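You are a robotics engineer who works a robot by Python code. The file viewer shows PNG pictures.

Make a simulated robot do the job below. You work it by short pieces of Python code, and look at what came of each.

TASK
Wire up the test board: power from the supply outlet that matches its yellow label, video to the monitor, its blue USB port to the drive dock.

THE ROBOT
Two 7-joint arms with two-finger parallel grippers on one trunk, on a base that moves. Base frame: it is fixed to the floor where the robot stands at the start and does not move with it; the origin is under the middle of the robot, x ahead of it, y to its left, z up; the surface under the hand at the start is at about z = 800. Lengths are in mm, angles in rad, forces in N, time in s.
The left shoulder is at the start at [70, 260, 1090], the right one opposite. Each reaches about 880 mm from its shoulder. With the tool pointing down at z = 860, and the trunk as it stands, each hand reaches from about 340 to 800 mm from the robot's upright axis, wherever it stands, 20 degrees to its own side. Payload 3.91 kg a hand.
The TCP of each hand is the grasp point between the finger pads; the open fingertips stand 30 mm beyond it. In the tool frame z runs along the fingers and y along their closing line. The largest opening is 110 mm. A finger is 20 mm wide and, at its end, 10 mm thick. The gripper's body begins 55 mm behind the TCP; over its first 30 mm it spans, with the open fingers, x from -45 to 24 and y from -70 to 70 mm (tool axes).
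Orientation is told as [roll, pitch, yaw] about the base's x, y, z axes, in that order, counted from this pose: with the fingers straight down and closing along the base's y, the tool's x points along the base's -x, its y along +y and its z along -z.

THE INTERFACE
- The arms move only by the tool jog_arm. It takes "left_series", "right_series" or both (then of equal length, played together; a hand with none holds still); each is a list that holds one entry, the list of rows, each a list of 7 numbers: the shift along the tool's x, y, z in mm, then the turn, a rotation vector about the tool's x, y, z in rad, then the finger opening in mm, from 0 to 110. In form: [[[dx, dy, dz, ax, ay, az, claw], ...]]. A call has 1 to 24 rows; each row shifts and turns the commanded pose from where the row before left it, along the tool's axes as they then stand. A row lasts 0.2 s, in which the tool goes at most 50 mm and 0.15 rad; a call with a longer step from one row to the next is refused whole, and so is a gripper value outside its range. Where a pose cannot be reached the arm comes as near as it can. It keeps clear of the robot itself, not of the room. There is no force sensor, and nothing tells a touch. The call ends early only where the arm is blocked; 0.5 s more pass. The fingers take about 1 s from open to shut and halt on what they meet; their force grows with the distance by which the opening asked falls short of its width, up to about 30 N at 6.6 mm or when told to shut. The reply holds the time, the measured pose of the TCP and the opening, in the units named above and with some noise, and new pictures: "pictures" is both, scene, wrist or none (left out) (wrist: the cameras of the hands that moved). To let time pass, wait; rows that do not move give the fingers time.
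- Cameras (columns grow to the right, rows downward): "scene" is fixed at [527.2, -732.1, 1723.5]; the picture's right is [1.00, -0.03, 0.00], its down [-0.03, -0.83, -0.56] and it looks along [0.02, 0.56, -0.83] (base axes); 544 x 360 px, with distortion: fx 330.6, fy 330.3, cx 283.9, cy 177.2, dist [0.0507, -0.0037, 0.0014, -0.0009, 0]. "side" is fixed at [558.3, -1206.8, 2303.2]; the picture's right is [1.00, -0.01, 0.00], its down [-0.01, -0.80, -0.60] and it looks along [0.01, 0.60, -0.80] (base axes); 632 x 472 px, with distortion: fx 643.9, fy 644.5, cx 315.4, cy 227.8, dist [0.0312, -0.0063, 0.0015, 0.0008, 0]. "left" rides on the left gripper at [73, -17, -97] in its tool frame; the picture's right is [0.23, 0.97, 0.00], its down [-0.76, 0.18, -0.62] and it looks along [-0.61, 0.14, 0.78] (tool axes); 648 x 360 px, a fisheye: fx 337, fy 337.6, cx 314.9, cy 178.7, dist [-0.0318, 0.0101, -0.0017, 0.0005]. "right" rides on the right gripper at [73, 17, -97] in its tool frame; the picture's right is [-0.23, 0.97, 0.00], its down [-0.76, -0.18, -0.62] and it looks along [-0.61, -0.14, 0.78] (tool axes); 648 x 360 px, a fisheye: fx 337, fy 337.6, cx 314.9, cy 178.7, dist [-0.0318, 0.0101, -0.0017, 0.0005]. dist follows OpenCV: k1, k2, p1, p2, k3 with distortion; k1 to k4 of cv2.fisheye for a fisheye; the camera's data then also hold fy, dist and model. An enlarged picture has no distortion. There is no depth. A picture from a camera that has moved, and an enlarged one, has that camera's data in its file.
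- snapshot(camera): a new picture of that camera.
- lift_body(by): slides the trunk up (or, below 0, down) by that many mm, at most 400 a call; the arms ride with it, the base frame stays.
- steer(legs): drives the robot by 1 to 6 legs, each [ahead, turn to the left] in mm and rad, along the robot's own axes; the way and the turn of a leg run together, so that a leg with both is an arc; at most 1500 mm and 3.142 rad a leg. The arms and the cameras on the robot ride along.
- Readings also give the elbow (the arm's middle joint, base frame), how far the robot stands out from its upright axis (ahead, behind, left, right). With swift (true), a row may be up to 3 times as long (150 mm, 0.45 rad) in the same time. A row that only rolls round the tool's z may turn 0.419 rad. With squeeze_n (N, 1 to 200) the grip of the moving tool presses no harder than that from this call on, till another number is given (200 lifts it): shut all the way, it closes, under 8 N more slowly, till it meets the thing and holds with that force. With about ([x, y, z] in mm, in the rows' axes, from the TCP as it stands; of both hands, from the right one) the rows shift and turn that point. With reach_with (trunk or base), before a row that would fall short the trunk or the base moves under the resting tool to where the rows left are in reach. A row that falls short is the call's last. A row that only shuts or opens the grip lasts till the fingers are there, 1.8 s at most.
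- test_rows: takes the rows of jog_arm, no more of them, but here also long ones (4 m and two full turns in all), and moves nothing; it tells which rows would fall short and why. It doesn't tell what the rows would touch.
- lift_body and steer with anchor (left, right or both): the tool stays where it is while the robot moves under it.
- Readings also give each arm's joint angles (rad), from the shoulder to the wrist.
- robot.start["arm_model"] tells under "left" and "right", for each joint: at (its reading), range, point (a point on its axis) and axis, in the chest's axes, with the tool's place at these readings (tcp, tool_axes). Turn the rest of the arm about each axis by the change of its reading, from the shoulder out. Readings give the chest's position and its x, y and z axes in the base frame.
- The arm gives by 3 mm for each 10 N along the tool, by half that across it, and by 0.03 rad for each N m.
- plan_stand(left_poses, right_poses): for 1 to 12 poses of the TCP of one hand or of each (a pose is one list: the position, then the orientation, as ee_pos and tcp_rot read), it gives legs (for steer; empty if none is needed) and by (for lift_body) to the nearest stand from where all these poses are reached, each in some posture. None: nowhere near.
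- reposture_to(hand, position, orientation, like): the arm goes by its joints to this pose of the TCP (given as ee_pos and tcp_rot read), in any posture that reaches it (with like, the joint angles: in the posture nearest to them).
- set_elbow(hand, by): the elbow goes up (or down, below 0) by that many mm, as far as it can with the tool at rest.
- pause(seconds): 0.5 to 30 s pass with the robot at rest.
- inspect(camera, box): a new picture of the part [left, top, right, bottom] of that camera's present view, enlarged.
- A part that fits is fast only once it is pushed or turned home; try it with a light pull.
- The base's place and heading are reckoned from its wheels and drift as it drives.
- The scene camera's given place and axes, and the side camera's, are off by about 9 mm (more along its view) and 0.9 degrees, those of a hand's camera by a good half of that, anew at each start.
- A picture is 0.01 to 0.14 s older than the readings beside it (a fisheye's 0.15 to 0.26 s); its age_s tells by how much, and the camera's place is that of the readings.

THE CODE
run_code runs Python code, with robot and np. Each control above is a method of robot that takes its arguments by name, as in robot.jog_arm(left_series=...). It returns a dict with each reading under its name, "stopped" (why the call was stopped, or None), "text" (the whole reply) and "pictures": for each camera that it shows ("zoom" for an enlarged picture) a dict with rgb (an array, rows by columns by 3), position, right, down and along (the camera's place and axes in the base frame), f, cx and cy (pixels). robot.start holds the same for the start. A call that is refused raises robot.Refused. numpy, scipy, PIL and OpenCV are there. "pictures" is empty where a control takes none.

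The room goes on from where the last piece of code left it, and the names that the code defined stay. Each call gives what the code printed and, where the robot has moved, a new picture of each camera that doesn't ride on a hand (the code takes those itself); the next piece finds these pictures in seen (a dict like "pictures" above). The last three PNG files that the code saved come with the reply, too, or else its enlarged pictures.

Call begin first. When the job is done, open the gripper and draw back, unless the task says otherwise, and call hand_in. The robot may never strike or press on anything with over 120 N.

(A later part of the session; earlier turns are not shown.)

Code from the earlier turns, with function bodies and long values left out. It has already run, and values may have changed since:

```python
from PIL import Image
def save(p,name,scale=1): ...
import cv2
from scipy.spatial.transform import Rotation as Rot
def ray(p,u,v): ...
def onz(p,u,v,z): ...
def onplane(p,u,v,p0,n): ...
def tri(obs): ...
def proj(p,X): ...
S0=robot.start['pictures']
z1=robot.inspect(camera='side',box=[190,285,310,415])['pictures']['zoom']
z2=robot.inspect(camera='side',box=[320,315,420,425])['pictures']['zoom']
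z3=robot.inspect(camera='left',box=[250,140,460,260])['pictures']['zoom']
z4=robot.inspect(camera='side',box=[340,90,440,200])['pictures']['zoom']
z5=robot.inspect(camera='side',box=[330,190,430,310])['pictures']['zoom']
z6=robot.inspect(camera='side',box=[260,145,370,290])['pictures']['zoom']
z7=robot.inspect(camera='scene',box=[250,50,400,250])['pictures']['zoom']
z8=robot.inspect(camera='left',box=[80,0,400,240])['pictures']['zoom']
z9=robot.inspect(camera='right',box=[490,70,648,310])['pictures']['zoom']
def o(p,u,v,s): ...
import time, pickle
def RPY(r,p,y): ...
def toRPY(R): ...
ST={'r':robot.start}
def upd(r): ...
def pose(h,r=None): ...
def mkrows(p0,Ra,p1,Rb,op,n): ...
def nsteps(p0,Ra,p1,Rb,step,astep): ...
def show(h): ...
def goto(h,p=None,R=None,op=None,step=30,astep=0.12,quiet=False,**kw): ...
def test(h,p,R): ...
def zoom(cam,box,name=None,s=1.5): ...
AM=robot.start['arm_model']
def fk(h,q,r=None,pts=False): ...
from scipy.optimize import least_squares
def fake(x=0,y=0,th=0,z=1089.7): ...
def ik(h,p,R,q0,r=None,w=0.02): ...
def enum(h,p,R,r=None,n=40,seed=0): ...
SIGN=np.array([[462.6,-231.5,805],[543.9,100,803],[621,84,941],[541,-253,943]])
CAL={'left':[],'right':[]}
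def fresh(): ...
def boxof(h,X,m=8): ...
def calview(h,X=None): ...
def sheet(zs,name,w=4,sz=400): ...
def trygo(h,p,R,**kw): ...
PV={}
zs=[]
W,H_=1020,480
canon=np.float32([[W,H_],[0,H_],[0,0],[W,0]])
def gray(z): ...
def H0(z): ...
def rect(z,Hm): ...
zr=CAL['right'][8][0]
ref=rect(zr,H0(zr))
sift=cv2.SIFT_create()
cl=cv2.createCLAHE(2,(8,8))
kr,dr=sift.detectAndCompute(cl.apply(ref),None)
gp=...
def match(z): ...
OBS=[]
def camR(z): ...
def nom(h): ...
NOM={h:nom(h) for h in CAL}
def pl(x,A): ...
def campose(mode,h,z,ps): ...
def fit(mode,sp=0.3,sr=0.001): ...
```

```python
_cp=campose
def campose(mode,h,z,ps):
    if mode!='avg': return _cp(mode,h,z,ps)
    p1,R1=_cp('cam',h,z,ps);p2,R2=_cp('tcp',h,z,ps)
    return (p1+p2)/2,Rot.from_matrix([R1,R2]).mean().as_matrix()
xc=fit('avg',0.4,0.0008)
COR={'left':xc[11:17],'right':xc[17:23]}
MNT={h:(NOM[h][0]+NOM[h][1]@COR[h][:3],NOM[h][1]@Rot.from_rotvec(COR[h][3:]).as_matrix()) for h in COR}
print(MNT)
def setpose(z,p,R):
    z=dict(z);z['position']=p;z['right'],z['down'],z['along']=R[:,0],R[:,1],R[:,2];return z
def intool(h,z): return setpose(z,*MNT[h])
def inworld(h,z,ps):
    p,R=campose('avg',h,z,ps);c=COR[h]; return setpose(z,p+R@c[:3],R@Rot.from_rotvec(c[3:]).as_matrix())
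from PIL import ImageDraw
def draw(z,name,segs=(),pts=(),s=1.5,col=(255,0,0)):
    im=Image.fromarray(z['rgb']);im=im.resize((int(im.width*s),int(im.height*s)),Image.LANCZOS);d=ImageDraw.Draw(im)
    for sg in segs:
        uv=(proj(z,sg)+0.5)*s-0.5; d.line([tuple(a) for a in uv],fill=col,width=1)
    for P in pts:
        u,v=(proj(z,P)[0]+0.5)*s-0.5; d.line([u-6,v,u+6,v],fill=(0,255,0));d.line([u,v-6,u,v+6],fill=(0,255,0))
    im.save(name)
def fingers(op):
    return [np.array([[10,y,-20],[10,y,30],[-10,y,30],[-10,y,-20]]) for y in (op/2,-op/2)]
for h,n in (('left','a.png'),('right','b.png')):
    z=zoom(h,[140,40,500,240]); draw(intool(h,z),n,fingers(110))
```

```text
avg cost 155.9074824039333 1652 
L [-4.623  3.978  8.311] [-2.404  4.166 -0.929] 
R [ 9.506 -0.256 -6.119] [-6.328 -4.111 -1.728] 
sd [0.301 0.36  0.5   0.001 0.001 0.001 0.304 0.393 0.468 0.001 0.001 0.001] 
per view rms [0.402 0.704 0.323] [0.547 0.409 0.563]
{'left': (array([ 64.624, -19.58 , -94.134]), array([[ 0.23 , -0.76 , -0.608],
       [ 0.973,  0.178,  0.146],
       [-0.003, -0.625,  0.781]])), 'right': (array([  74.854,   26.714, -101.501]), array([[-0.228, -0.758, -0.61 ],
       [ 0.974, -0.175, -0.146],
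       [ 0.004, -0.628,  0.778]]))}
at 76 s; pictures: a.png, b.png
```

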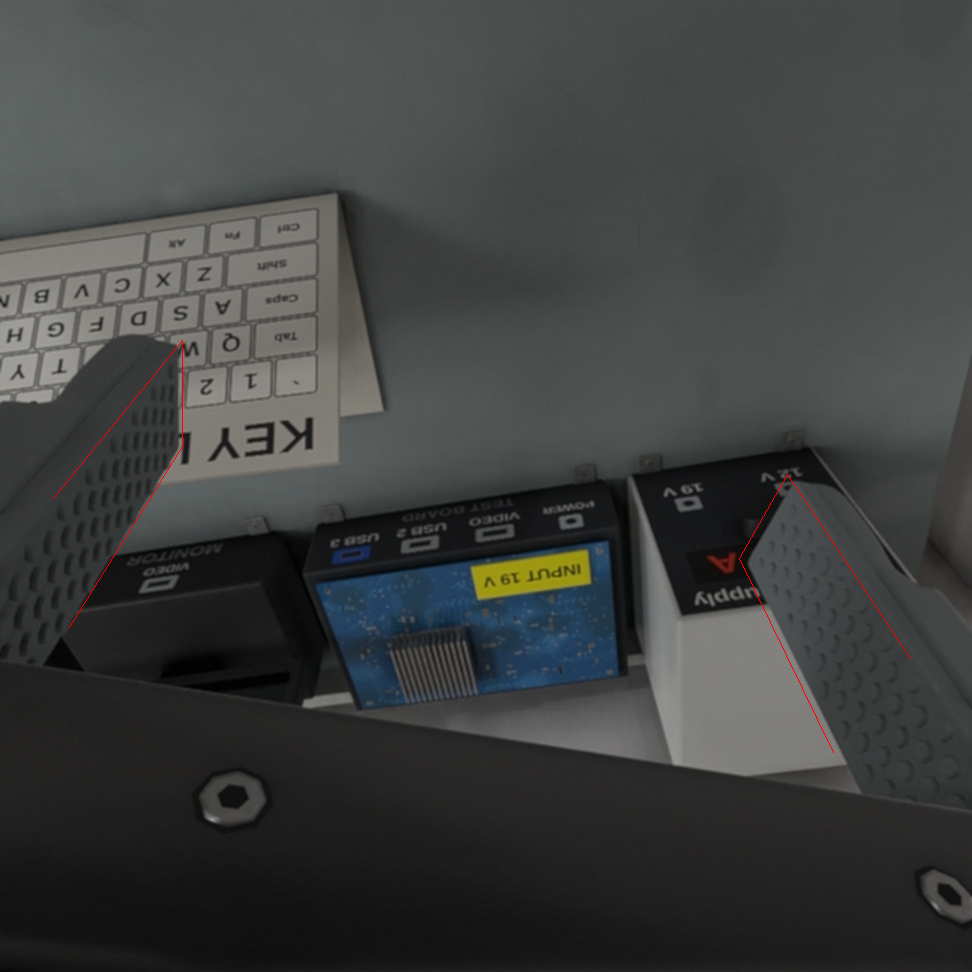

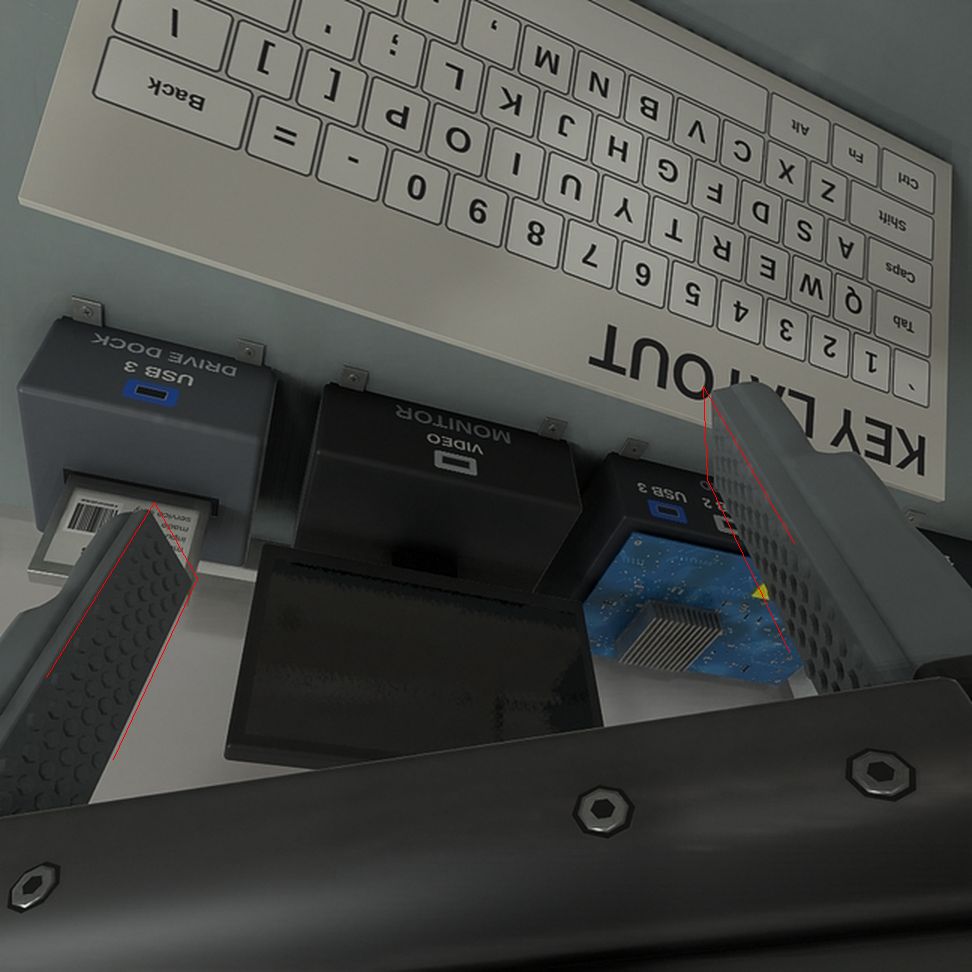

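```python
def rawcam(h,ps=None):
    p,R=ps or pose(h); z={'f':337.,'fy':337.6,'cx':314.9,'cy':178.7,'dist':np.array([-0.0318,0.0101,-0.0017,0.0005]),'model':'fisheye'}
    return setpose(z,p+R@MNT[h][0],R@MNT[h][1])
def look(h,X,half=40,name=None,s=1.5):
    uv=proj(rawcam(h),X); c=(uv.min(0)+uv.max(0))/2; hf=max(half,(uv.max(0)-uv.min(0)).max()/2+4)
    box=[max(0,c[0]-hf),max(0,c[1]-hf),min(648,c[0]+hf),min(360,c[1]+hf)]
    z=zoom(h,box,name,s); w=inworld(h,z,pose(h)); w['ps']=pose(h); w['h']=h; return w
def wcal(h,i): z,ps,r=CAL[h][i]; return inworld(h,z,ps)
def wpv(k): return inworld('left',*PV[k])
zR=inworld('right',z,pose('right')); zL=inworld('left',zoom('left',[140,40,500,240]),pose('left'))
z8c=wcal('left',0); z3c=inworld('left',z3,CAL['left'][0][1]); z9c=inworld('right',z9,pose('right',robot.start))
A_,B_,C_=wpv('a'),wpv('b'),wpv('c')
z8c=inworld('left',z8,CAL['left'][0][1])
pts={
'sign_top_far':[o(z8c,858,669,1.5),o(z3c,490,357,1.5),o(zR,944,499,1.5),o(zL,339,463,1.5)],
'sign_top_near':[o(z8c,169,378,1.5),o(z9c,328,461,1.5),o(zR,19,201,1.5)],
'sign_bot_near':[o(z8c,338,146,1.5),o(z9c,217,150,1.5)],
'sign_bot_far':[o(z8c,901,450,1.5),o(z9c,909,160,1.5),o(zL,336,194,1.5),o(zR,951,163,1.5)],
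'sign_back_far':[o(zL,383,411,1.5),o(C_,170,162,1.5)],
'tab_mon_near':[o(z8c,468,551,1.5),o(z9c,227,459,1.5),o(zR,352,377,1.5)],
'tab_mon_far':[o(z8c,634,610,1.5),o(zR,553,428,1.5),o(zL,255,526,1.5)],
'tab_b_near':[o(z8c,702,636,1.5),o(zR,634,448,1.5),o(zL,331,514,1.5)],
'tab_b_far':[o(z3c,564,427,1.5),o(A_,860,264,1.5),o(C_,615,358,1.5)],
'tab_s_near':[o(z3c,649,456,1.5),o(B_,140,182,1.5),o(C_,758,353,1.5)],
'tab_dock_near':[o(z8c,258,474,1.5),o(zR,86,311,1.5)],
'usb3':[o(z3c,222,384,1.5),o(z9c,586,507,1.5),o(zR,667,511,1.5),o(zL,351,554,1.5),o(C_,98,481,1.5)],
'video':[o(z3c,438,459,1.5),o(z9c,744,503,1.5),o(A_,245,565,1.5),o(C_,403,472,1.5)],
'power':[o(z3c,543,495,1.5),o(z9c,827,501,1.5),o(A_,681,602,1.5),o(C_,568,467,1.5)],
'19':[o(z3c,692,548,1.5),o(z9c,951,499,1.5),o(B_,234,500,1.5),o(C_,824,459,1.5)],
'mon':[o(z8c,538,623,1.5),o(z9c,367,512,1.5),o(zR,456,463,1.5),o(zL,158,583,1.5)],
'screen_top_near':[o(z9c,362,822,1.5),o(zR,224,757,1.5)],
'screen_bot_near':[o(z9c,215,622,1.5),o(zR,259,548,1.5)],
'supply_top':[o(zL,681,614,1.5),o(C_,758,746,1.5)],
}
M={}
for k,v in pts.items(): M[k],e=tri(v); print(k,M[k],e)
F=np.array([M[k] for k in ['mon','usb3','video','power','19']]); d=np.linalg.svd(F[:,:2]-F[:,:2].mean(0))[2][0]; print(np.arctan2(-d[0],d[1]))
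```

```text
sign_top_far [625.242  79.762 944.681] [0.79, 0.29, 0.41, 0.75]
sign_top_near [ 544.792 -250.714  943.635] [0.56, 0.92, 0.45]
sign_bot_near [ 466.925 -231.042  805.249] [0.69, 0.69]
sign_bot_far [548.288  98.826 806.202] [1.29, 1.48, 0.9, 1.36]
sign_back_far [664.65   70.304 807.18 ] [0.16, 0.16]
tab_mon_near [ 688.525 -167.397  802.329] [0.76, 1.0, 0.26]
tab_mon_far [710.319 -48.608 803.359] [1.07, 0.64, 0.44]
tab_b_near [721.027   4.462 803.279] [0.49, 0.28, 0.22]
tab_b_far [754.913 172.621 802.778] [0.13, 0.63, 0.56]
tab_s_near [762.873 214.749 802.893] [0.77, 0.9, 0.43]
tab_dock_near [ 662.681 -300.722  801.089] [0.71, 0.71]
usb3 [732.583  19.397 844.905] [0.83, 2.12, 0.88, 1.09, 0.3]
video [750.843 110.189 844.662] [1.3, 1.6, 0.12, 0.65]
power [760.    157.485 844.709] [1.39, 1.62, 0.15, 0.64]
19 [774.309 228.37  844.65 ] [1.41, 1.94, 0.1, 0.96]
mon [ 707.005 -109.203  845.476] [0.87, 1.8, 0.97, 1.23]
screen_top_near [ 748.514 -210.212 1004.493] [0.43, 0.43]
screen_bot_near [ 741.294 -210.662  886.401] [0.54, 0.54]
supply_top [761.827 202.055 950.507] [0.33, 0.33]
-0.1967004806638467
at 76 s; pictures: 179_zoom.png
```

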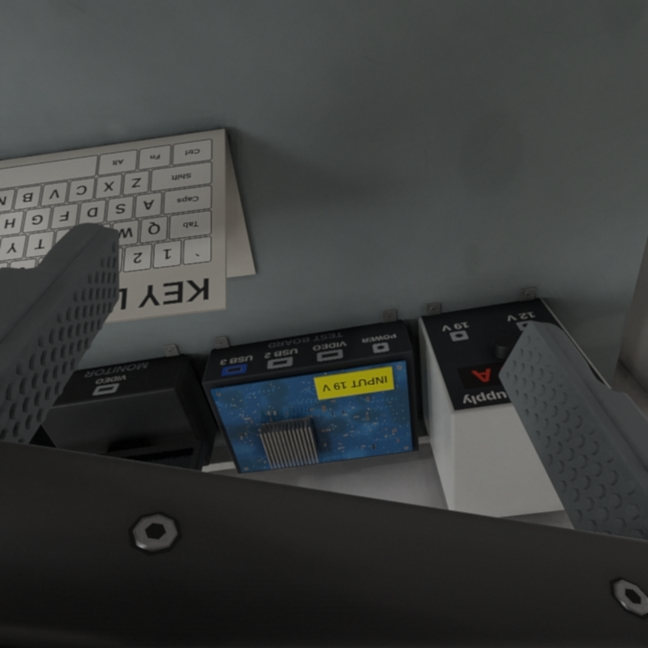

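```python
fx={'side':[('sign_top_far',o(z6,743,57,2)),('sign_top_near',o(z6,558,666,2)),('sign_bot_near',o(z6,380,815,2)),('sign_bot_far',o(z6,568,234,2)),('sign_back_far',o(z6,823,278,2)),('tab_mon_near',o(z5,436,481,2)),('tab_mon_far',o(z5,484,222,2)),('tab_b_near',o(z5,503,111,2)),('tab_b_far',o(z4,469,621,2)),('tab_s_near',o(z4,486,537,2)),('tab_dock_near',o(z5,380,800,2)),('screen_top_near',o(z5,621,229,2))],
'scene':[('sign_top_far',o(z7,595,245,2.5)),('sign_top_near',o(z7,498,627,2.5)),('sign_bot_near',o(z7,387,708,2.5)),('sign_bot_far',o(z7,486,357,2.5)),('sign_back_far',o(z7,634,380,2.5)),('tab_mon_near',o(z7,692,626,2.5)),('tab_mon_far',o(z7,706,496,2.5)),('tab_b_near',o(z7,711,442,2.5)),('tab_b_far',o(z7,727,288,2.5)),('tab_s_near',o(z7,730,252,2.5)),('tab_dock_near',o(z7,675,794,2.5)),('screen_top_near',o(z7,818,505,2.5))]}
FIX={}
for c,L in fx.items():
    p0=np.array(S0[c]['position']);Rc=Rot.from_matrix(camR(S0[c])).as_matrix()
    def f(x):
        return np.r_[np.concatenate([proj(setpose(z,p0+x[:3],Rot.from_rotvec(x[3:]).as_matrix()@Rc),M[k])[0]-[u,v] for k,(z,u,v) in L])/1.5,x[:3]/9,x[3:]/0.015]
    s=least_squares(f,np.zeros(6),x_scale=[1,1,1,.001,.001,.001]);print(c,s.x,np.sqrt(np.mean(s.fun[:-6]**2)))
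    FIX[c]=(p0+s.x[:3],Rot.from_rotvec(s.x[3:]).as_matrix()@Rc)
AT=-0.197; Rz=lambda a:Rot.from_euler('z',a).as_matrix()
RT=Rz(AT)   # table frame -> world
def fixcam(c,z): return setpose(z,RT.T@FIX[c][0],RT.T@FIX[c][1])   # in table frame
MT={k:RT.T@v for k,v in M.items()}
for k,v in MT.items(): print(k,v)
MT['dock']=RT.T@onplane(*o(zR,151,393,1.5),M['mon'],RT[:,0]);print('dock',MT['dock'])
print('wall floor',[onz(*o(fixcam('side',z6),u,v,2),0) for u,v in [(0,518),(148,531)]],[onz(*o(fixcam('scene',z7),u,v,2.5),0) for u,v in [(0,493),(245,515)]])
print('table front',[onz(*o(fixcam('side',z6),u,v,2),800) for u,v in [(316,0),(25,930)]],onz(*o(fixcam('side',z1),100,705,1.5),800),'corner',onz(*o(fixcam('scene',z7),388,74,2.5),800))
print('table back',[onz(*o(fixcam('side',z2),u,v,1.5),800) for u,v in [(693,0),(612,705)]])
for n,(u,v) in dict(y1f=(505,108),y1r=(486,170),y2f=(598,138),y2r=(580,200),apex=(390,632)).items(): print(n,onz(*o(fixcam('side',z2),u,v,1.5),807))
for n,(u,v) in dict(M=(841,101),Z=(656,288),N=(600,665)).items(): print(n,onz(*o(fixcam('side',z1),u,v,1.5),809))
print('E',onz(*o(fixcam('side',z6),259,742,2),809))
g2=zoom('side',[40,50,200,250],'a.png',2); g3=zoom('scene',[10,10,190,200],'b.png',2)
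```

```text
side [ 42.296 -14.599  14.777   0.003   0.021   0.003] 1.7771446687554486
scene [10.579 -8.533  7.155 -0.003  0.009  0.001] 0.7920302787756321
sign_top_far [597.537 200.597 944.681]
sign_top_near [ 583.326 -139.233  943.635]
sign_bot_near [ 503.115 -135.183  805.249]
sign_bot_far [518.34  204.23  806.202]
sign_back_far [638.034 199.035 807.18 ]
tab_mon_near [707.972 -29.395 802.329]
tab_mon_far [706.094  91.362 803.359]
tab_b_near [706.208 145.501 803.279]
tab_b_far [706.525 317.04  802.778]
tab_s_near [706.086 359.911 802.893]
tab_dock_near [ 708.723 -165.2    801.089]
usb3 [714.617 162.409 844.905]
video [714.753 255.018 844.662]
power [714.476 303.192 844.709]
19 [714.634 375.507 844.65 ]
mon [714.704  31.29  845.476]
screen_top_near [ 775.181  -59.641 1004.493]
screen_bot_near [768.189 -61.495 886.401]
supply_top [707.544 347.258 950.507]
dock [ 714.704 -124.339  846.887]
wall floor [array([ 11.459, 563.221,   0.   ]), array([116.166, 570.187,   0.   ])] [array([-277.19 ,  547.599,   -0.   ]), array([ 87.199, 566.426,   0.   ])]
table front [array([358.976, 338.912, 800.   ]), array([ 365.041, -214.154,  800.   ])] [ 367.388 -577.879  800.   ] corner [356.887 557.413 800.   ]
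table back [array([ 867.716, -209.828,  800.   ]), array([ 870.469, -510.055,  800.   ])]
y1f [ 798.502 -276.586  807.   ]
y1r [ 794.781 -305.347  807.   ]
y2f [ 836.962 -283.261  807.   ]
y2r [ 833.278 -311.736  807.   ]
apex [ 785.859 -500.146  807.   ]
M [ 634.653 -221.631  809.   ]
Z [ 567.358 -337.465  809.   ]
N [ 583.47  -522.944  809.   ]
E [ 441.982 -108.876  809.   ]
at 76 s; pictures: a.png, b.png
```

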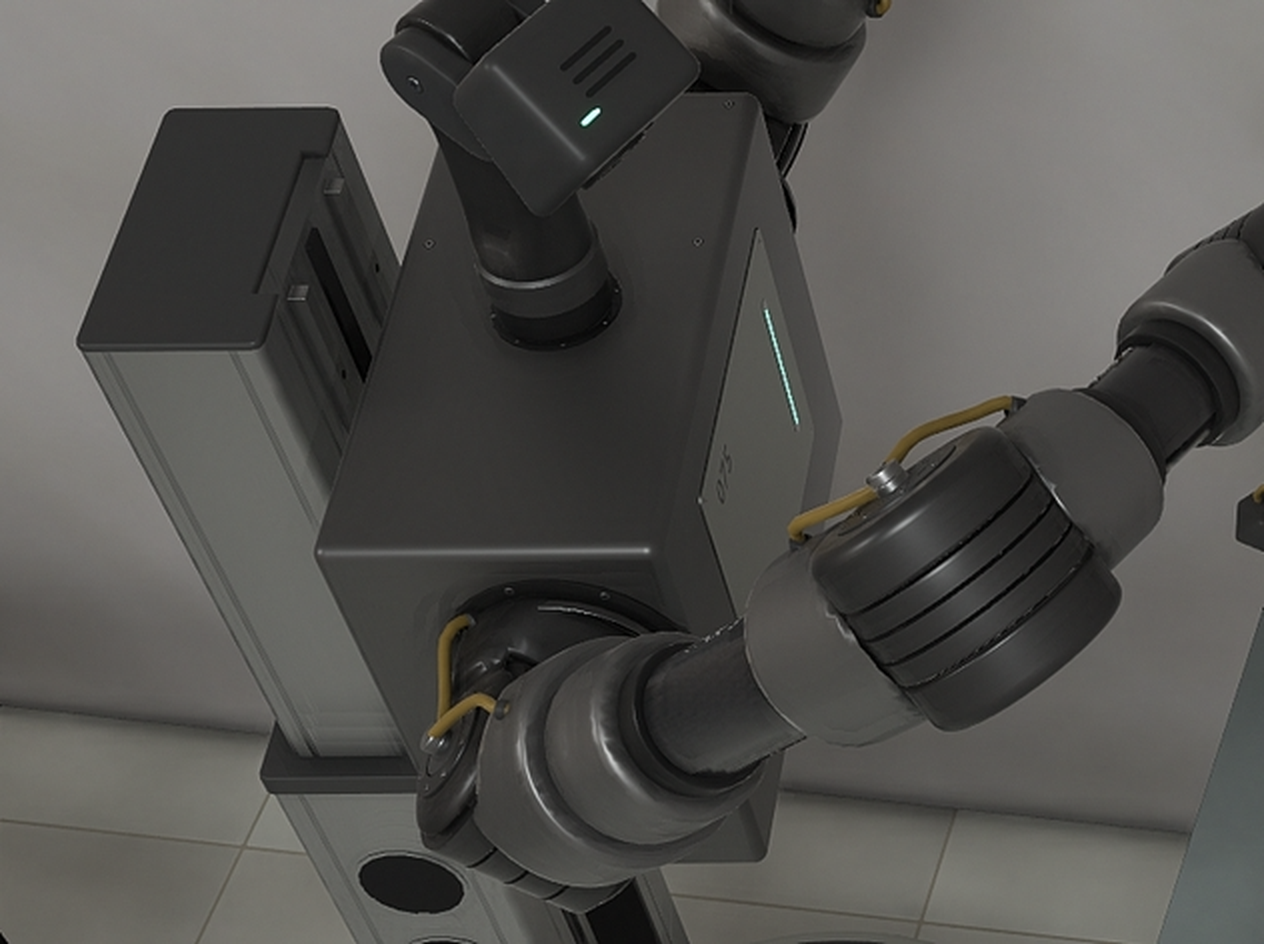

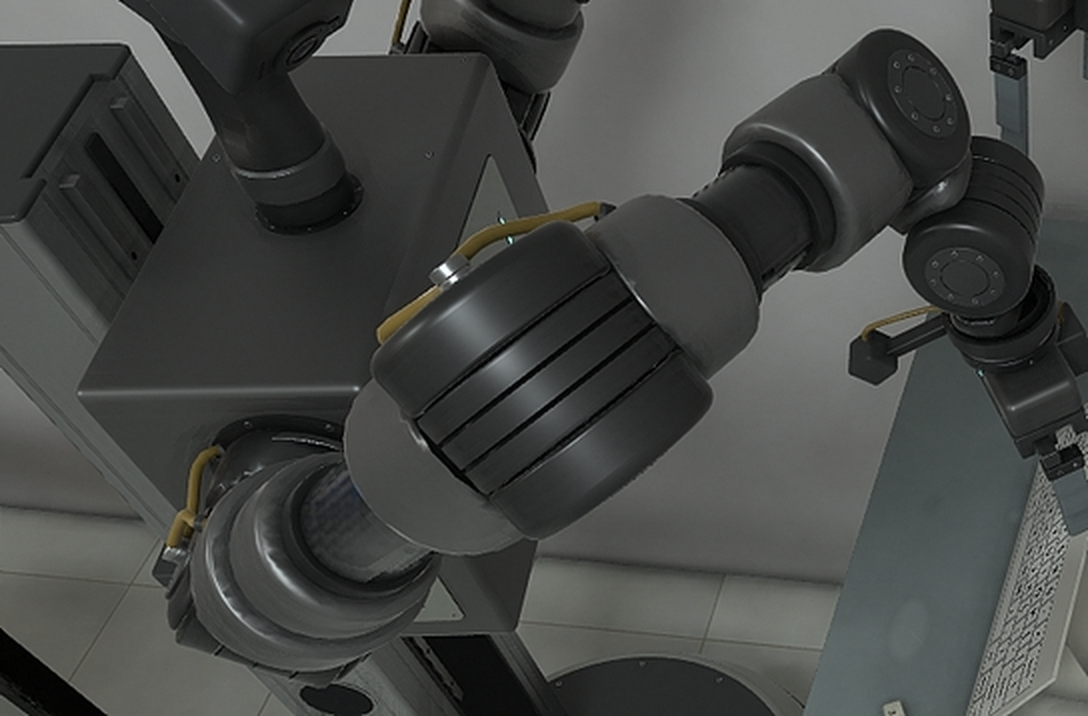

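```python
a,b=setpose(g2,*FIX['side']),setpose(g3,*FIX['scene'])
print(tri([o(a,652,551,2),o(b,362,388,2)]),tri([o(a,765,860,2),o(b,515,632,2)]),tri([o(a,752,95,2),o(b,487,55,2)]))
goto('right',[500,-260,1120],RPY(0,0,0.5))
goto('left',[500,230,1150],RPY(0,0,-0.5))
r=upd(robot.steer(legs=[[0,-0.62],[121,0],[0,0.427]])); print(r['text'])
```

```text
(array([ 133.609, -179.459, 1185.983]), [1.12, 1.12]) (array([ 134.845, -185.36 ,  931.877]), [1.43, 1.43]) (array([ 128.571,  179.407, 1181.036]), [1.17, 1.17])
right t 77.2 [498.9, -261.8, 1120.3] [-0.001, 0.001, 0.501] op 110.1 q [2.578, 0.417, -2.292, 1.688, -1.285, 0.859, 2.124] elb [278.7, -392.9, 1378.1]
left t 78.4 [499.8, 229.8, 1149.8] [0.004, -0.004, -0.5] op 110.1 q [2.595, 0.332, -2.255, 1.597, -1.34, 0.93, 2.103] elb [276.2, 361.9, 1396.0]
t: 83.0
left_ee_pos: [631.3, 74.6, 1150.8]
left_tcp_rot: [0.001, -0.004, -0.67]
left_opening: 110.1
left_joint angles: [2.594, 0.332, -2.251, 1.595, -1.342, 0.93, 2.103]
left_elbow: [433.2, 241.1, 1391.5]
right_ee_pos: [547.3, -409.5, 1121.3]
right_tcp_rot: [-0.003, 0.001, 0.33]
right_opening: 110.1
right_joint angles: [2.576, 0.414, -2.29, 1.682, -1.29, 0.859, 2.122]
right_elbow: [307.1, -499.5, 1381.8]
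trunk travel left (down, up): [-601.0, 339.0]
robot x, y, heading: [101.9, -68.2, -0.169]
stands out: [553.0, 284.0, 441.0, 470.0]
chest position: [99.6, -67.3, 1089.4]
chest axes: [[0.9855, -0.1698, 0.0], [0.1698, 0.9855, -0.0006], [0.0001, 0.0006, 1.0]]
at 83 s; pictures: scene, side
```

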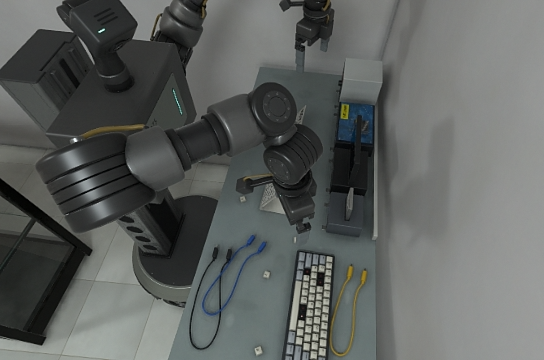

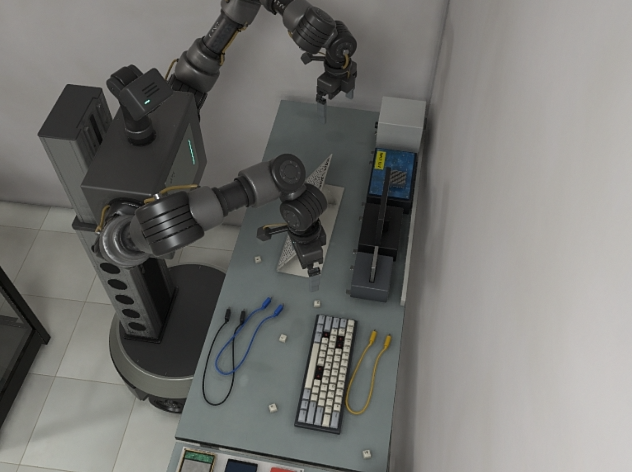

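```python
TF={'a':-AT,'p':np.zeros(3)}
def toT(p,R=None):
    Q=Rz(TF['a']); return (Q@p+TF['p']) if R is None else (Q@p+TF['p'],Q@R)
def pose(h,r=None):
    r=r or ST['r']; return toT(np.array(r[h+'_ee_pos'],float),RPY(*r[h+'_tcp_rot']))
def inworld(h,z,ps):
    p1,R1=toT(np.array(z['position'],float),Rot.from_matrix(camR(z)).as_matrix()); p2,R2=ps[0]+ps[1]@NOM[h][0],ps[1]@NOM[h][1]
    p=(p1+p2)/2;R=Rot.from_matrix([R1,R2]).mean().as_matrix();c=COR[h]
    return setpose(z,p+R@c[:3],R@Rot.from_rotvec(c[3:]).as_matrix())
def chestT():
    r=ST['r'];p,R=toT(np.array(r['chest position']),np.array(r['chest axes']).T);return {'chest position':p,'chest axes':R.T}
def show(h):
    r=ST['r'];p,R=pose(h); print(h,'t',r['t'],p.round(1),toRPY(R),'op',r[h+'_opening'],'q',np.round(r[h+'_joint angles'],2),'elb',toT(np.array(r[h+'_elbow'])).round())
SIGN=SIGN@RT  # now in table frame
def signpts(A): return pl(xc,A.astype(float))@RT
SIGN=signpts(canon)
def register(hs,apply=True):
    fresh(); ob=[]
    for h in hs:
        z=look(h,SIGN); m=match(z)
        if m is None: print(h,'no match');continue
        ob.append((z,signpts(m[0]),m[1]))
    c=np.array([550,30,870.])
    def f(x): return np.concatenate([(proj(z,(X-c)@Rz(x[3]).T+c+x[:3])-B).ravel() for z,X,B in ob])
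    s=least_squares(f,np.zeros(4),x_scale=[1,1,1,.003]);print('seen sign offset',s.x,'rms px',np.sqrt(np.mean(s.fun**2)),[len(a[1]) for a in ob])
    if apply:
        Q=Rz(-s.x[3]); TF['p']=Q@(TF['p']-c-np.r_[s.x[:2],0])+c; TF['a']-=s.x[3]
    return s.x
trygo('left',[520,130,1120],RPY(0,0,-0.5))
trygo('right',[520,-160,1120],RPY(0,0,0.7))
register(['left'],False);register(['right'],False);register(['left','right']);print(TF,chestT())
```

```text
left t 84.2 [ 520.7  130.1 1117.5] [ 0.004  0.003 -0.494] op 110.1 q [ 2.6   0.39 -2.    1.99 -1.19  0.86  2.6 ] elb [ 367.  336. 1389.]
right t 85.9 [ 521.8 -159.4 1120.2] [-0.001 -0.001  0.699] op 110.1 q [ 2.57  0.31 -1.92  1.96 -1.17  0.87  2.56] elb [ 397. -389. 1394.]
seen sign offset [-0.906  0.79  -0.422 -0.   ] rms px 0.04074251298149393 [196]
seen sign offset [-0.554  2.155  0.304 -0.   ] rms px 0.05073129773478057 [129]
seen sign offset [-1.235  1.382  1.536  0.001] rms px 0.5715614445794381 [196, 128]
{'a': np.float64(0.19550457465979607), 'p': array([ 1.189, -0.561,  0.   ])} {'chest position': array([ 111.944,  -48.152, 1090.6  ]), 'chest axes': array([[ 1.   ,  0.025, -0.   ],
       [-0.025,  1.   ,  0.   ],
       [ 0.   ,  0.   ,  1.   ]])}
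at 87 s; pictures: scene, side, 193_zoom.png, 195_zoom.png, 196_zoom.png
```

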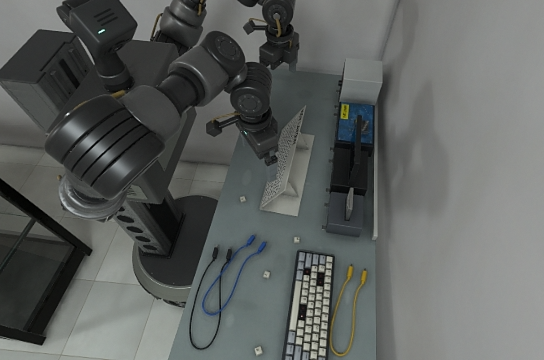

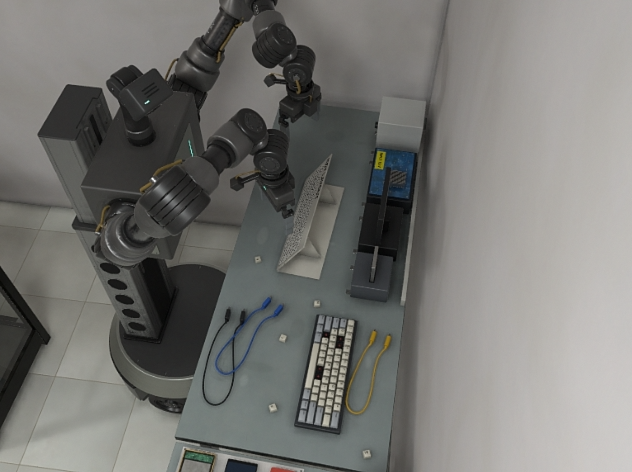

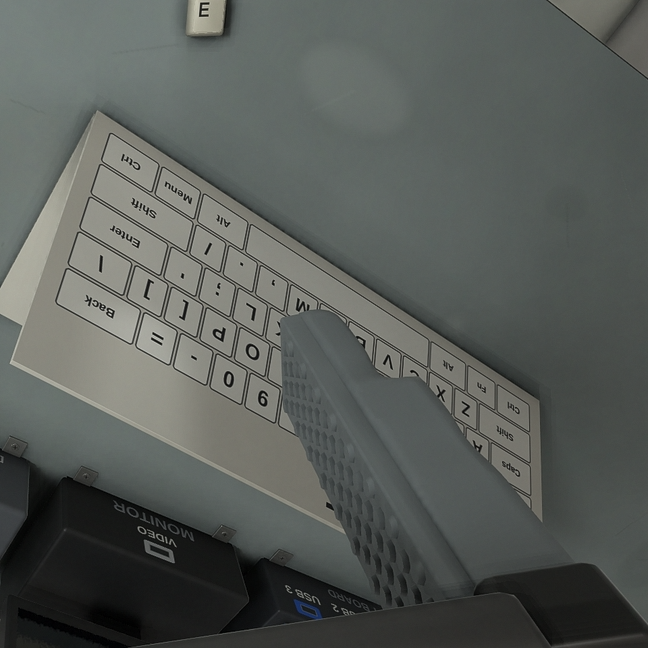

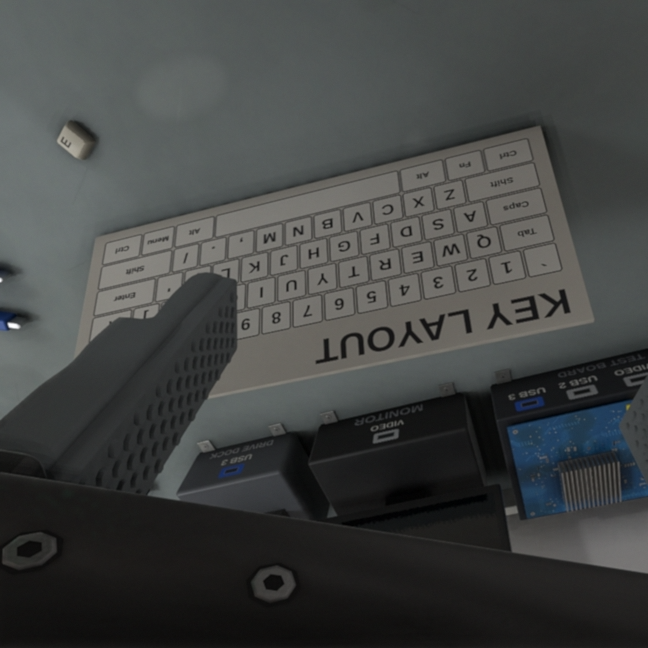

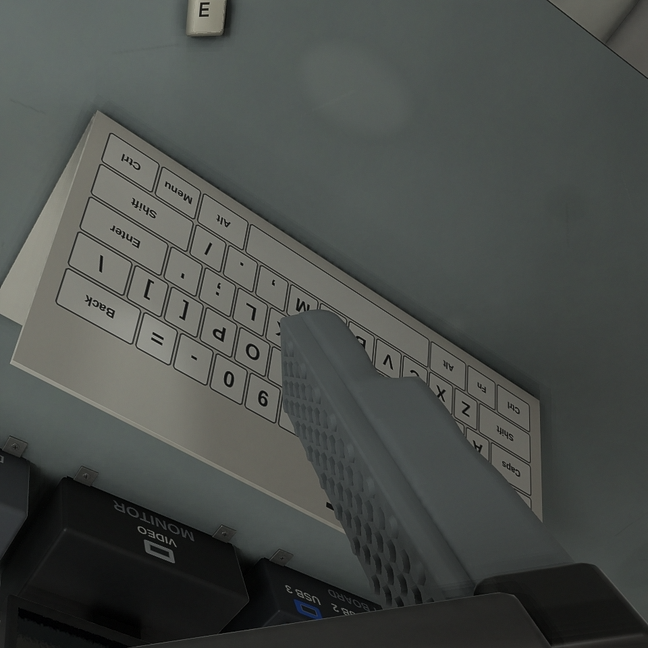

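```python
trygo('right',[640,-340,1060],RPY(0,0,1.3))
trygo('right',[730,-350,940],RPY(0.15,0,1.35))
fresh()
Y=np.array([[797,-265,807],[835,-270,807],[794,-320,807],[832,-325,807]])
y1=look('right',Y,50,'a.png')
p=robot.snapshot(camera='right')['pictures']['right']; save(p,'b.png',2)
```

```text
right t 89.5 [ 640.6 -342.4 1060.9] [ 0.003 -0.005  1.304] op 110.1 q [ 2.48  0.51 -2.36  1.7  -1.22  0.73  1.3 ] elb [ 419. -463. 1349.]
right t 91.2 [ 730.  -348.   936.9] [0.151 0.007 1.352] op 110.1 q [ 2.08  0.34 -2.43  1.17 -1.23  0.81  0.95] elb [ 523. -403. 1243.]
at 92 s; pictures: scene, side, a.png, b.png
```

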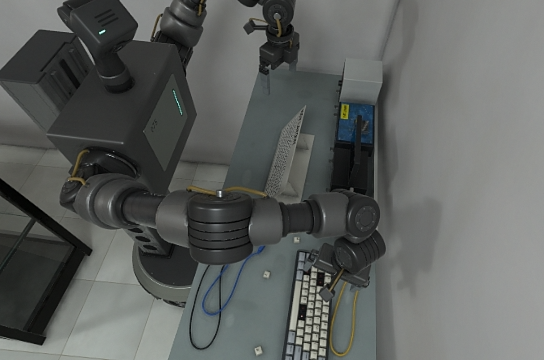

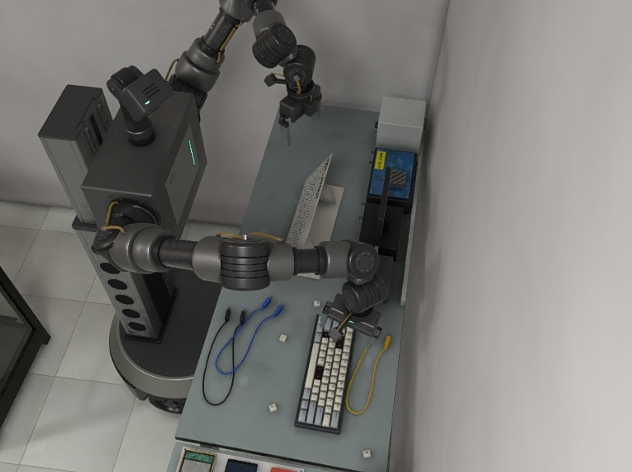

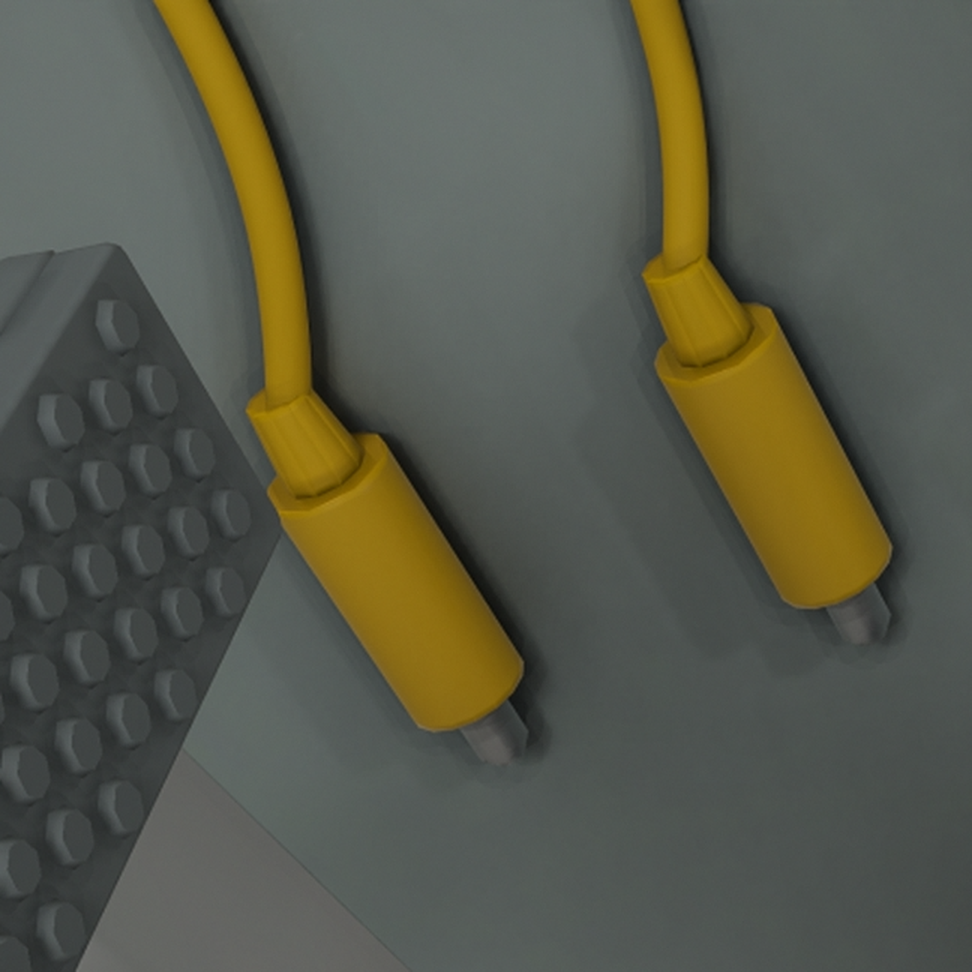

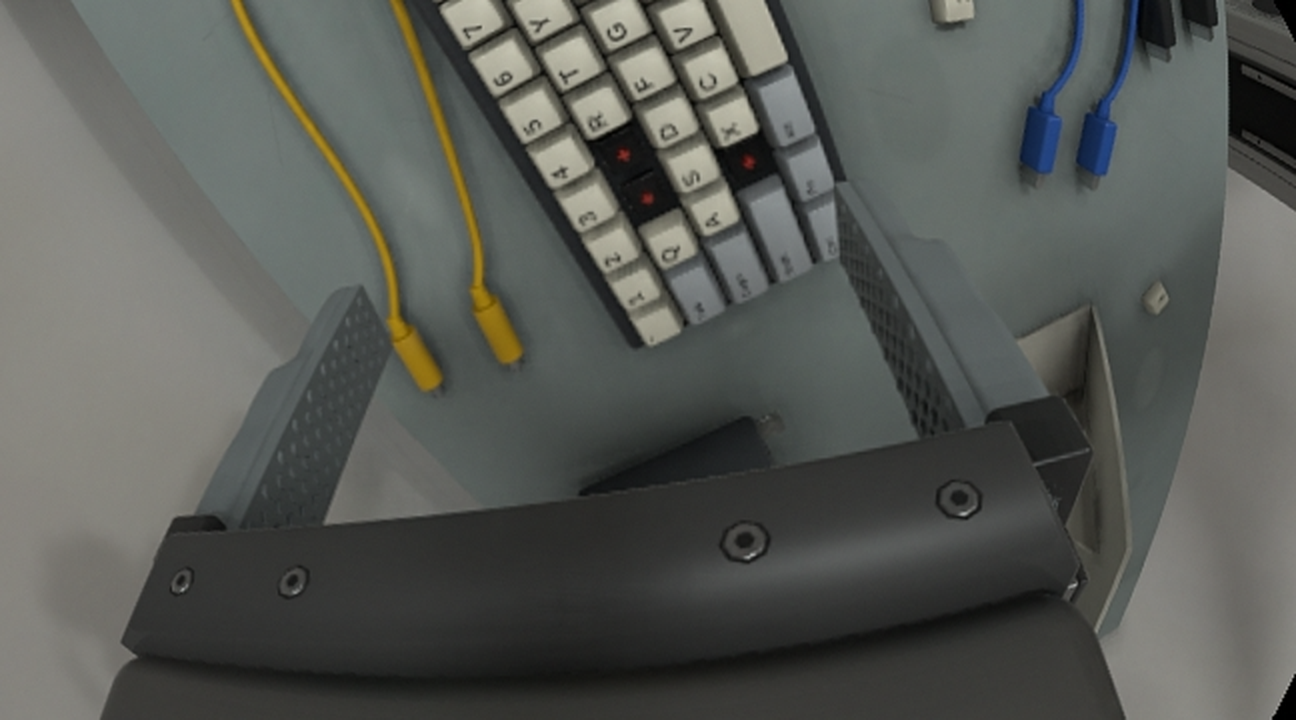

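```python
trygo('right',[797,-310,890],RPY(-0.15,0,1.45),op=40)
fresh()
y2=look('right',Y,50,'a.png')
p=robot.snapshot(camera='right')['pictures']['right']; save(p,'b.png',2)
raw=inworld('right',p,pose('right'))
```

```text
right t 92.9 [ 798.2 -310.5  893.7] [-0.151 -0.002  1.444] op 40.1 q [ 1.94  0.34 -2.23  1.16 -1.12  0.4   1.  ] elb [ 540. -404. 1202.]
at 93 s; pictures: scene, side, a.png, b.png
```

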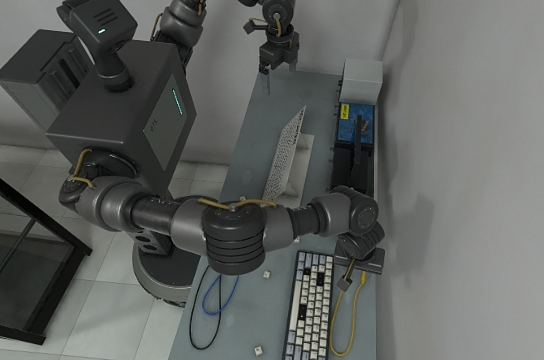

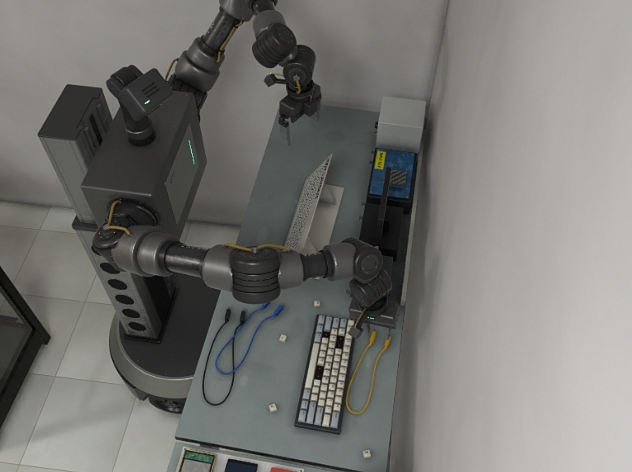

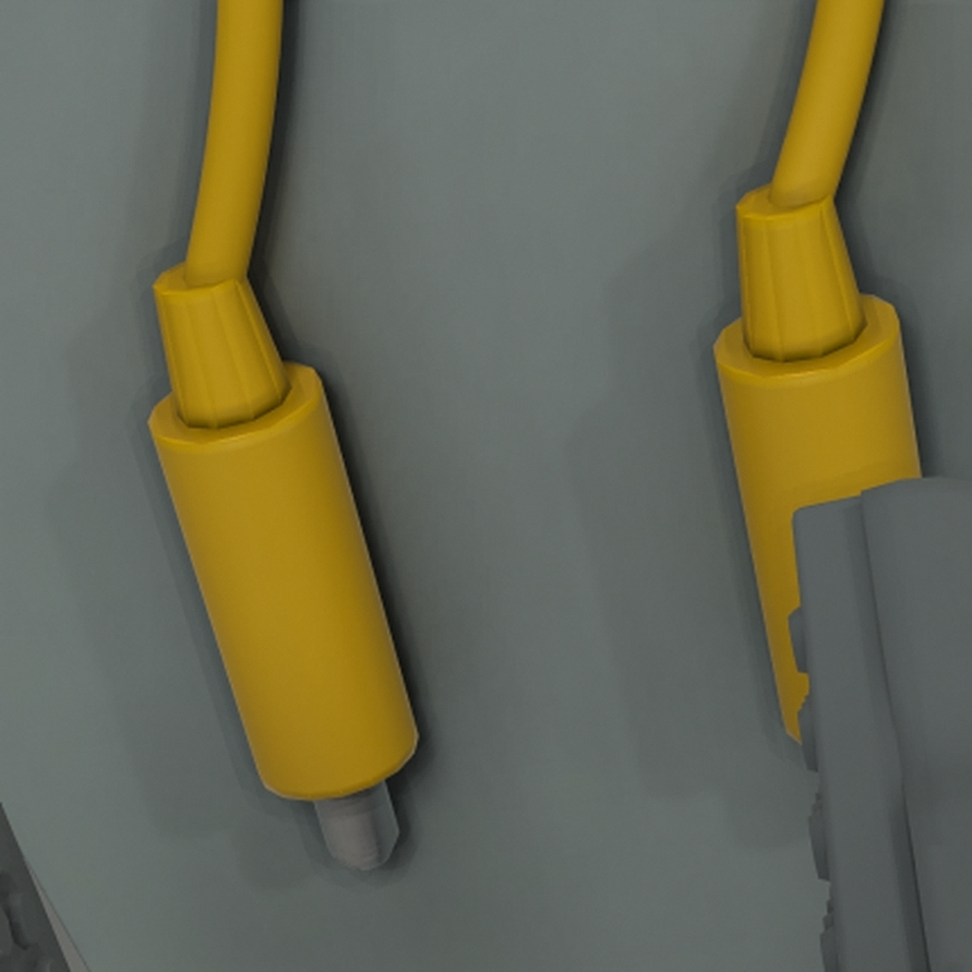

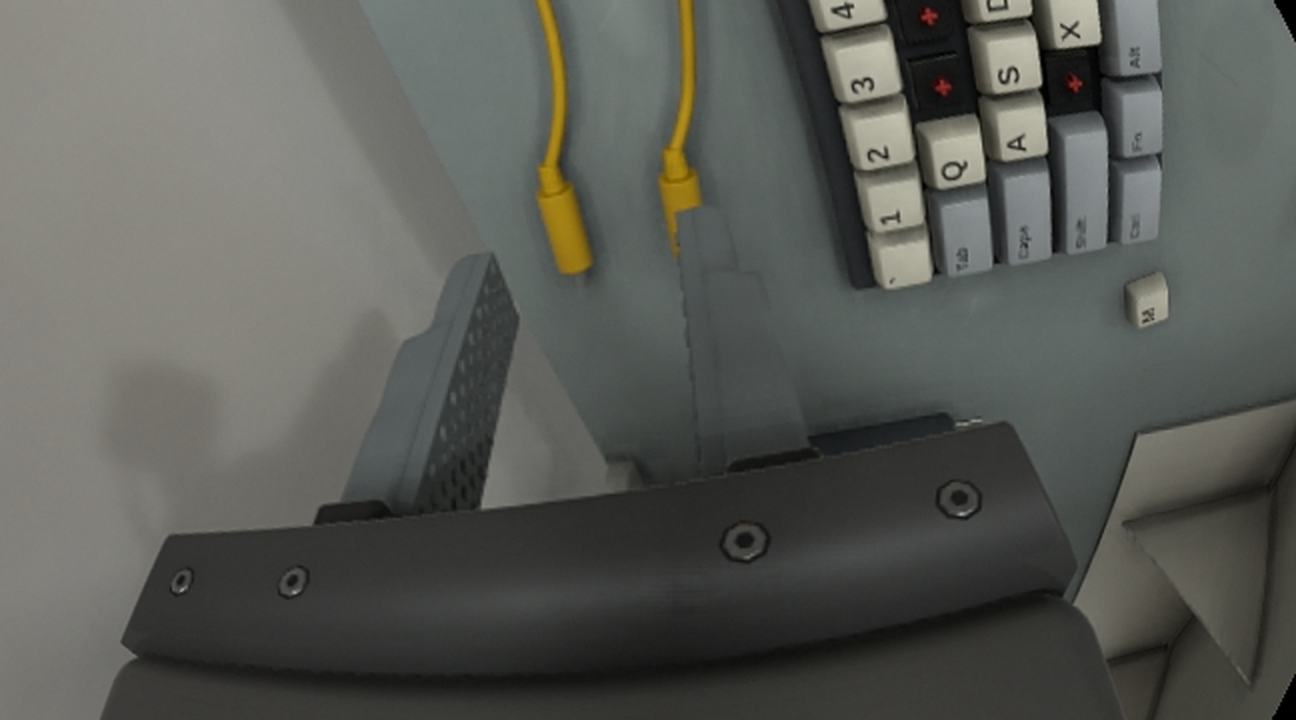

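```python
P2r=tri([o(y1,326,476,1.5),o(y2,234,402,1.5)]);P2f=tri([o(y1,472,696,1.5),o(y2,341,762,1.5)]);P2t=tri([o(y1,507,757,1.5),o(y2,367,862,1.5)])
P1r=tri([o(y1,716,343,1.5),o(y2,807,332,1.5)])
print(P2r,P2f,P2t,P1r,sep='\n')
zc_=P1r[0][2]
P1f=onz(*o(y1,840,574,1.5),zc_);print(P1f,np.arctan2(*(P1f-P1r[0])[1::-1]),np.linalg.norm(P2r[0]-P2f[0]),np.linalg.norm(P2t[0]-P2f[0]))
print('dia',np.linalg.norm(onz(*o(y2,149,424,1.5),zc_)-onz(*o(y2,320,380,1.5),zc_)))
print('kbd corner',onz(*o(raw,852,285,2),802),onz(*o(raw,772,0,2),802),'table back',onz(*o(raw,360,0,2),800),onz(*o(raw,600,450,2),800))
```

```text
(array([ 826.269, -310.001,  809.779]), [0.39, 0.39])
(array([ 832.721, -279.762,  805.524]), [0.42, 0.42])
(array([ 835.59 , -269.914,  803.266]), [0.18, 0.18])
(array([ 789.351, -302.412,  806.492]), [0.39, 0.39])
[ 793.556 -273.671  806.492] 1.4255259976612555 31.211133655118964 10.503502717268846
dia 12.769846055457727
kbd corner [ 746.33  -248.386  802.   ] [ 748.238 -345.994  802.   ] table back [ 863.508 -390.85   800.   ] [ 863.794 -187.482  800.   ]
at 93 s; pictures: none, as the robot has not moved
```

```python
c2=fixcam('side',z2); pp=np.array([onz(*o(c2,u,v,1.5),803) for u,v in [(479,190),(440,240),(390,340),(345,440),(322,530),(330,595),(360,627),(400,630),(440,600),(475,520),(495,420),(510,320),(535,255),(574,220)]])
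print('cable length',np.linalg.norm(np.diff(pp,axis=0),axis=1).sum())
def fine(h,p,R=None,n=3,tol=0.5,**kw):
    p=np.array(p,float); R=pose(h)[1] if R is None else R
    for i in range(n):
        goto(h,p,R,quiet=True,**kw)
        if ST['r']['stopped']: break
        p1,R1=pose(h)
        if np.linalg.norm(p1-p)<tol and Rot.from_matrix(R1@R.T).magnitude()<0.004: break
    show(h)
def chk(h,p,R,dz=0,q0=None):
    r=chestT(); r['chest position']=r['chest position']+[0,0,dz]
    q,e=ik(h,np.array(p,float),R,np.array(ST['r'][h+'_joint angles'] if q0 is None else q0),r,w=0.3); lim=np.array(AM[h]['range'])
    print(h,p,'err',round(e,1),q.round(2),'elb',fk(h,q,r,True)[2][3].round()); return q
chk('right',[770,-330,1400],RPY(0,0,1.3),338)
for pit in (0,-0.5,-0.9): chk('right',[540,-40,1560],RPY(0,pit,0.9),338)
for yw in (-0.4,-0.8,-1.2): chk('left',[540,-40,1020],RPY(0,-1.187,yw),338)
Rg=RPY(-0.02,0,1.43)
fine('right',[791.5,-288,865],Rg,op=34)
y3=look('right',[[791.5,-288,806]],60); draw(y3,'a.png',[f@Rg.T+[791.5,-288,831.5] for f in fingers(34)],[[791.5,-288,806.5]])
```

```text
cable length 404.0316789362495
right [770, -330, 1400] err 0.0 [ 2.19  0.14 -2.57  0.83 -1.4   1.03  0.75] elb [ 514. -333. 1624.]
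right [540, -40, 1560] err 0.0 [ 2.69 -0.14 -2.02  1.28 -1.47  1.22  1.9 ] elb [ 362. -222. 1756.]
right [540, -40, 1560] err 0.0 [ 2.47  0.27 -1.48  1.79 -1.25  0.56  2.51] elb [ 421. -373. 1721.]
right [540, -40, 1560] err 0.0 [ 2.46  0.46 -1.51  2.12 -0.96  0.13  2.73] elb [ 414. -439. 1704.]
left [540, -40, 1020] err 0.0 [ 1.36 -0.18 -2.56  1.96 -0.56 -1.71  3.  ] elb [ 534.  138. 1325.]
left [540, -40, 1020] err 0.0 [ 0.74  0.5  -1.88  1.96  0.64 -0.62  0.67] elb [ 398.  376. 1165.]
left [540, -40, 1020] err 0.1 [ 0.82  0.6  -1.73  1.88  0.1  -0.22  0.84] elb [ 411.  408. 1200.]
right t 95.2 [ 791.6 -288.7  865.6] [-0.016 -0.002  1.429] op 33.7 q [ 1.86  0.23 -2.27  0.98 -1.17  0.56  0.94] elb [ 556. -358. 1178.]
at 95 s; pictures: scene, side, a.png
```

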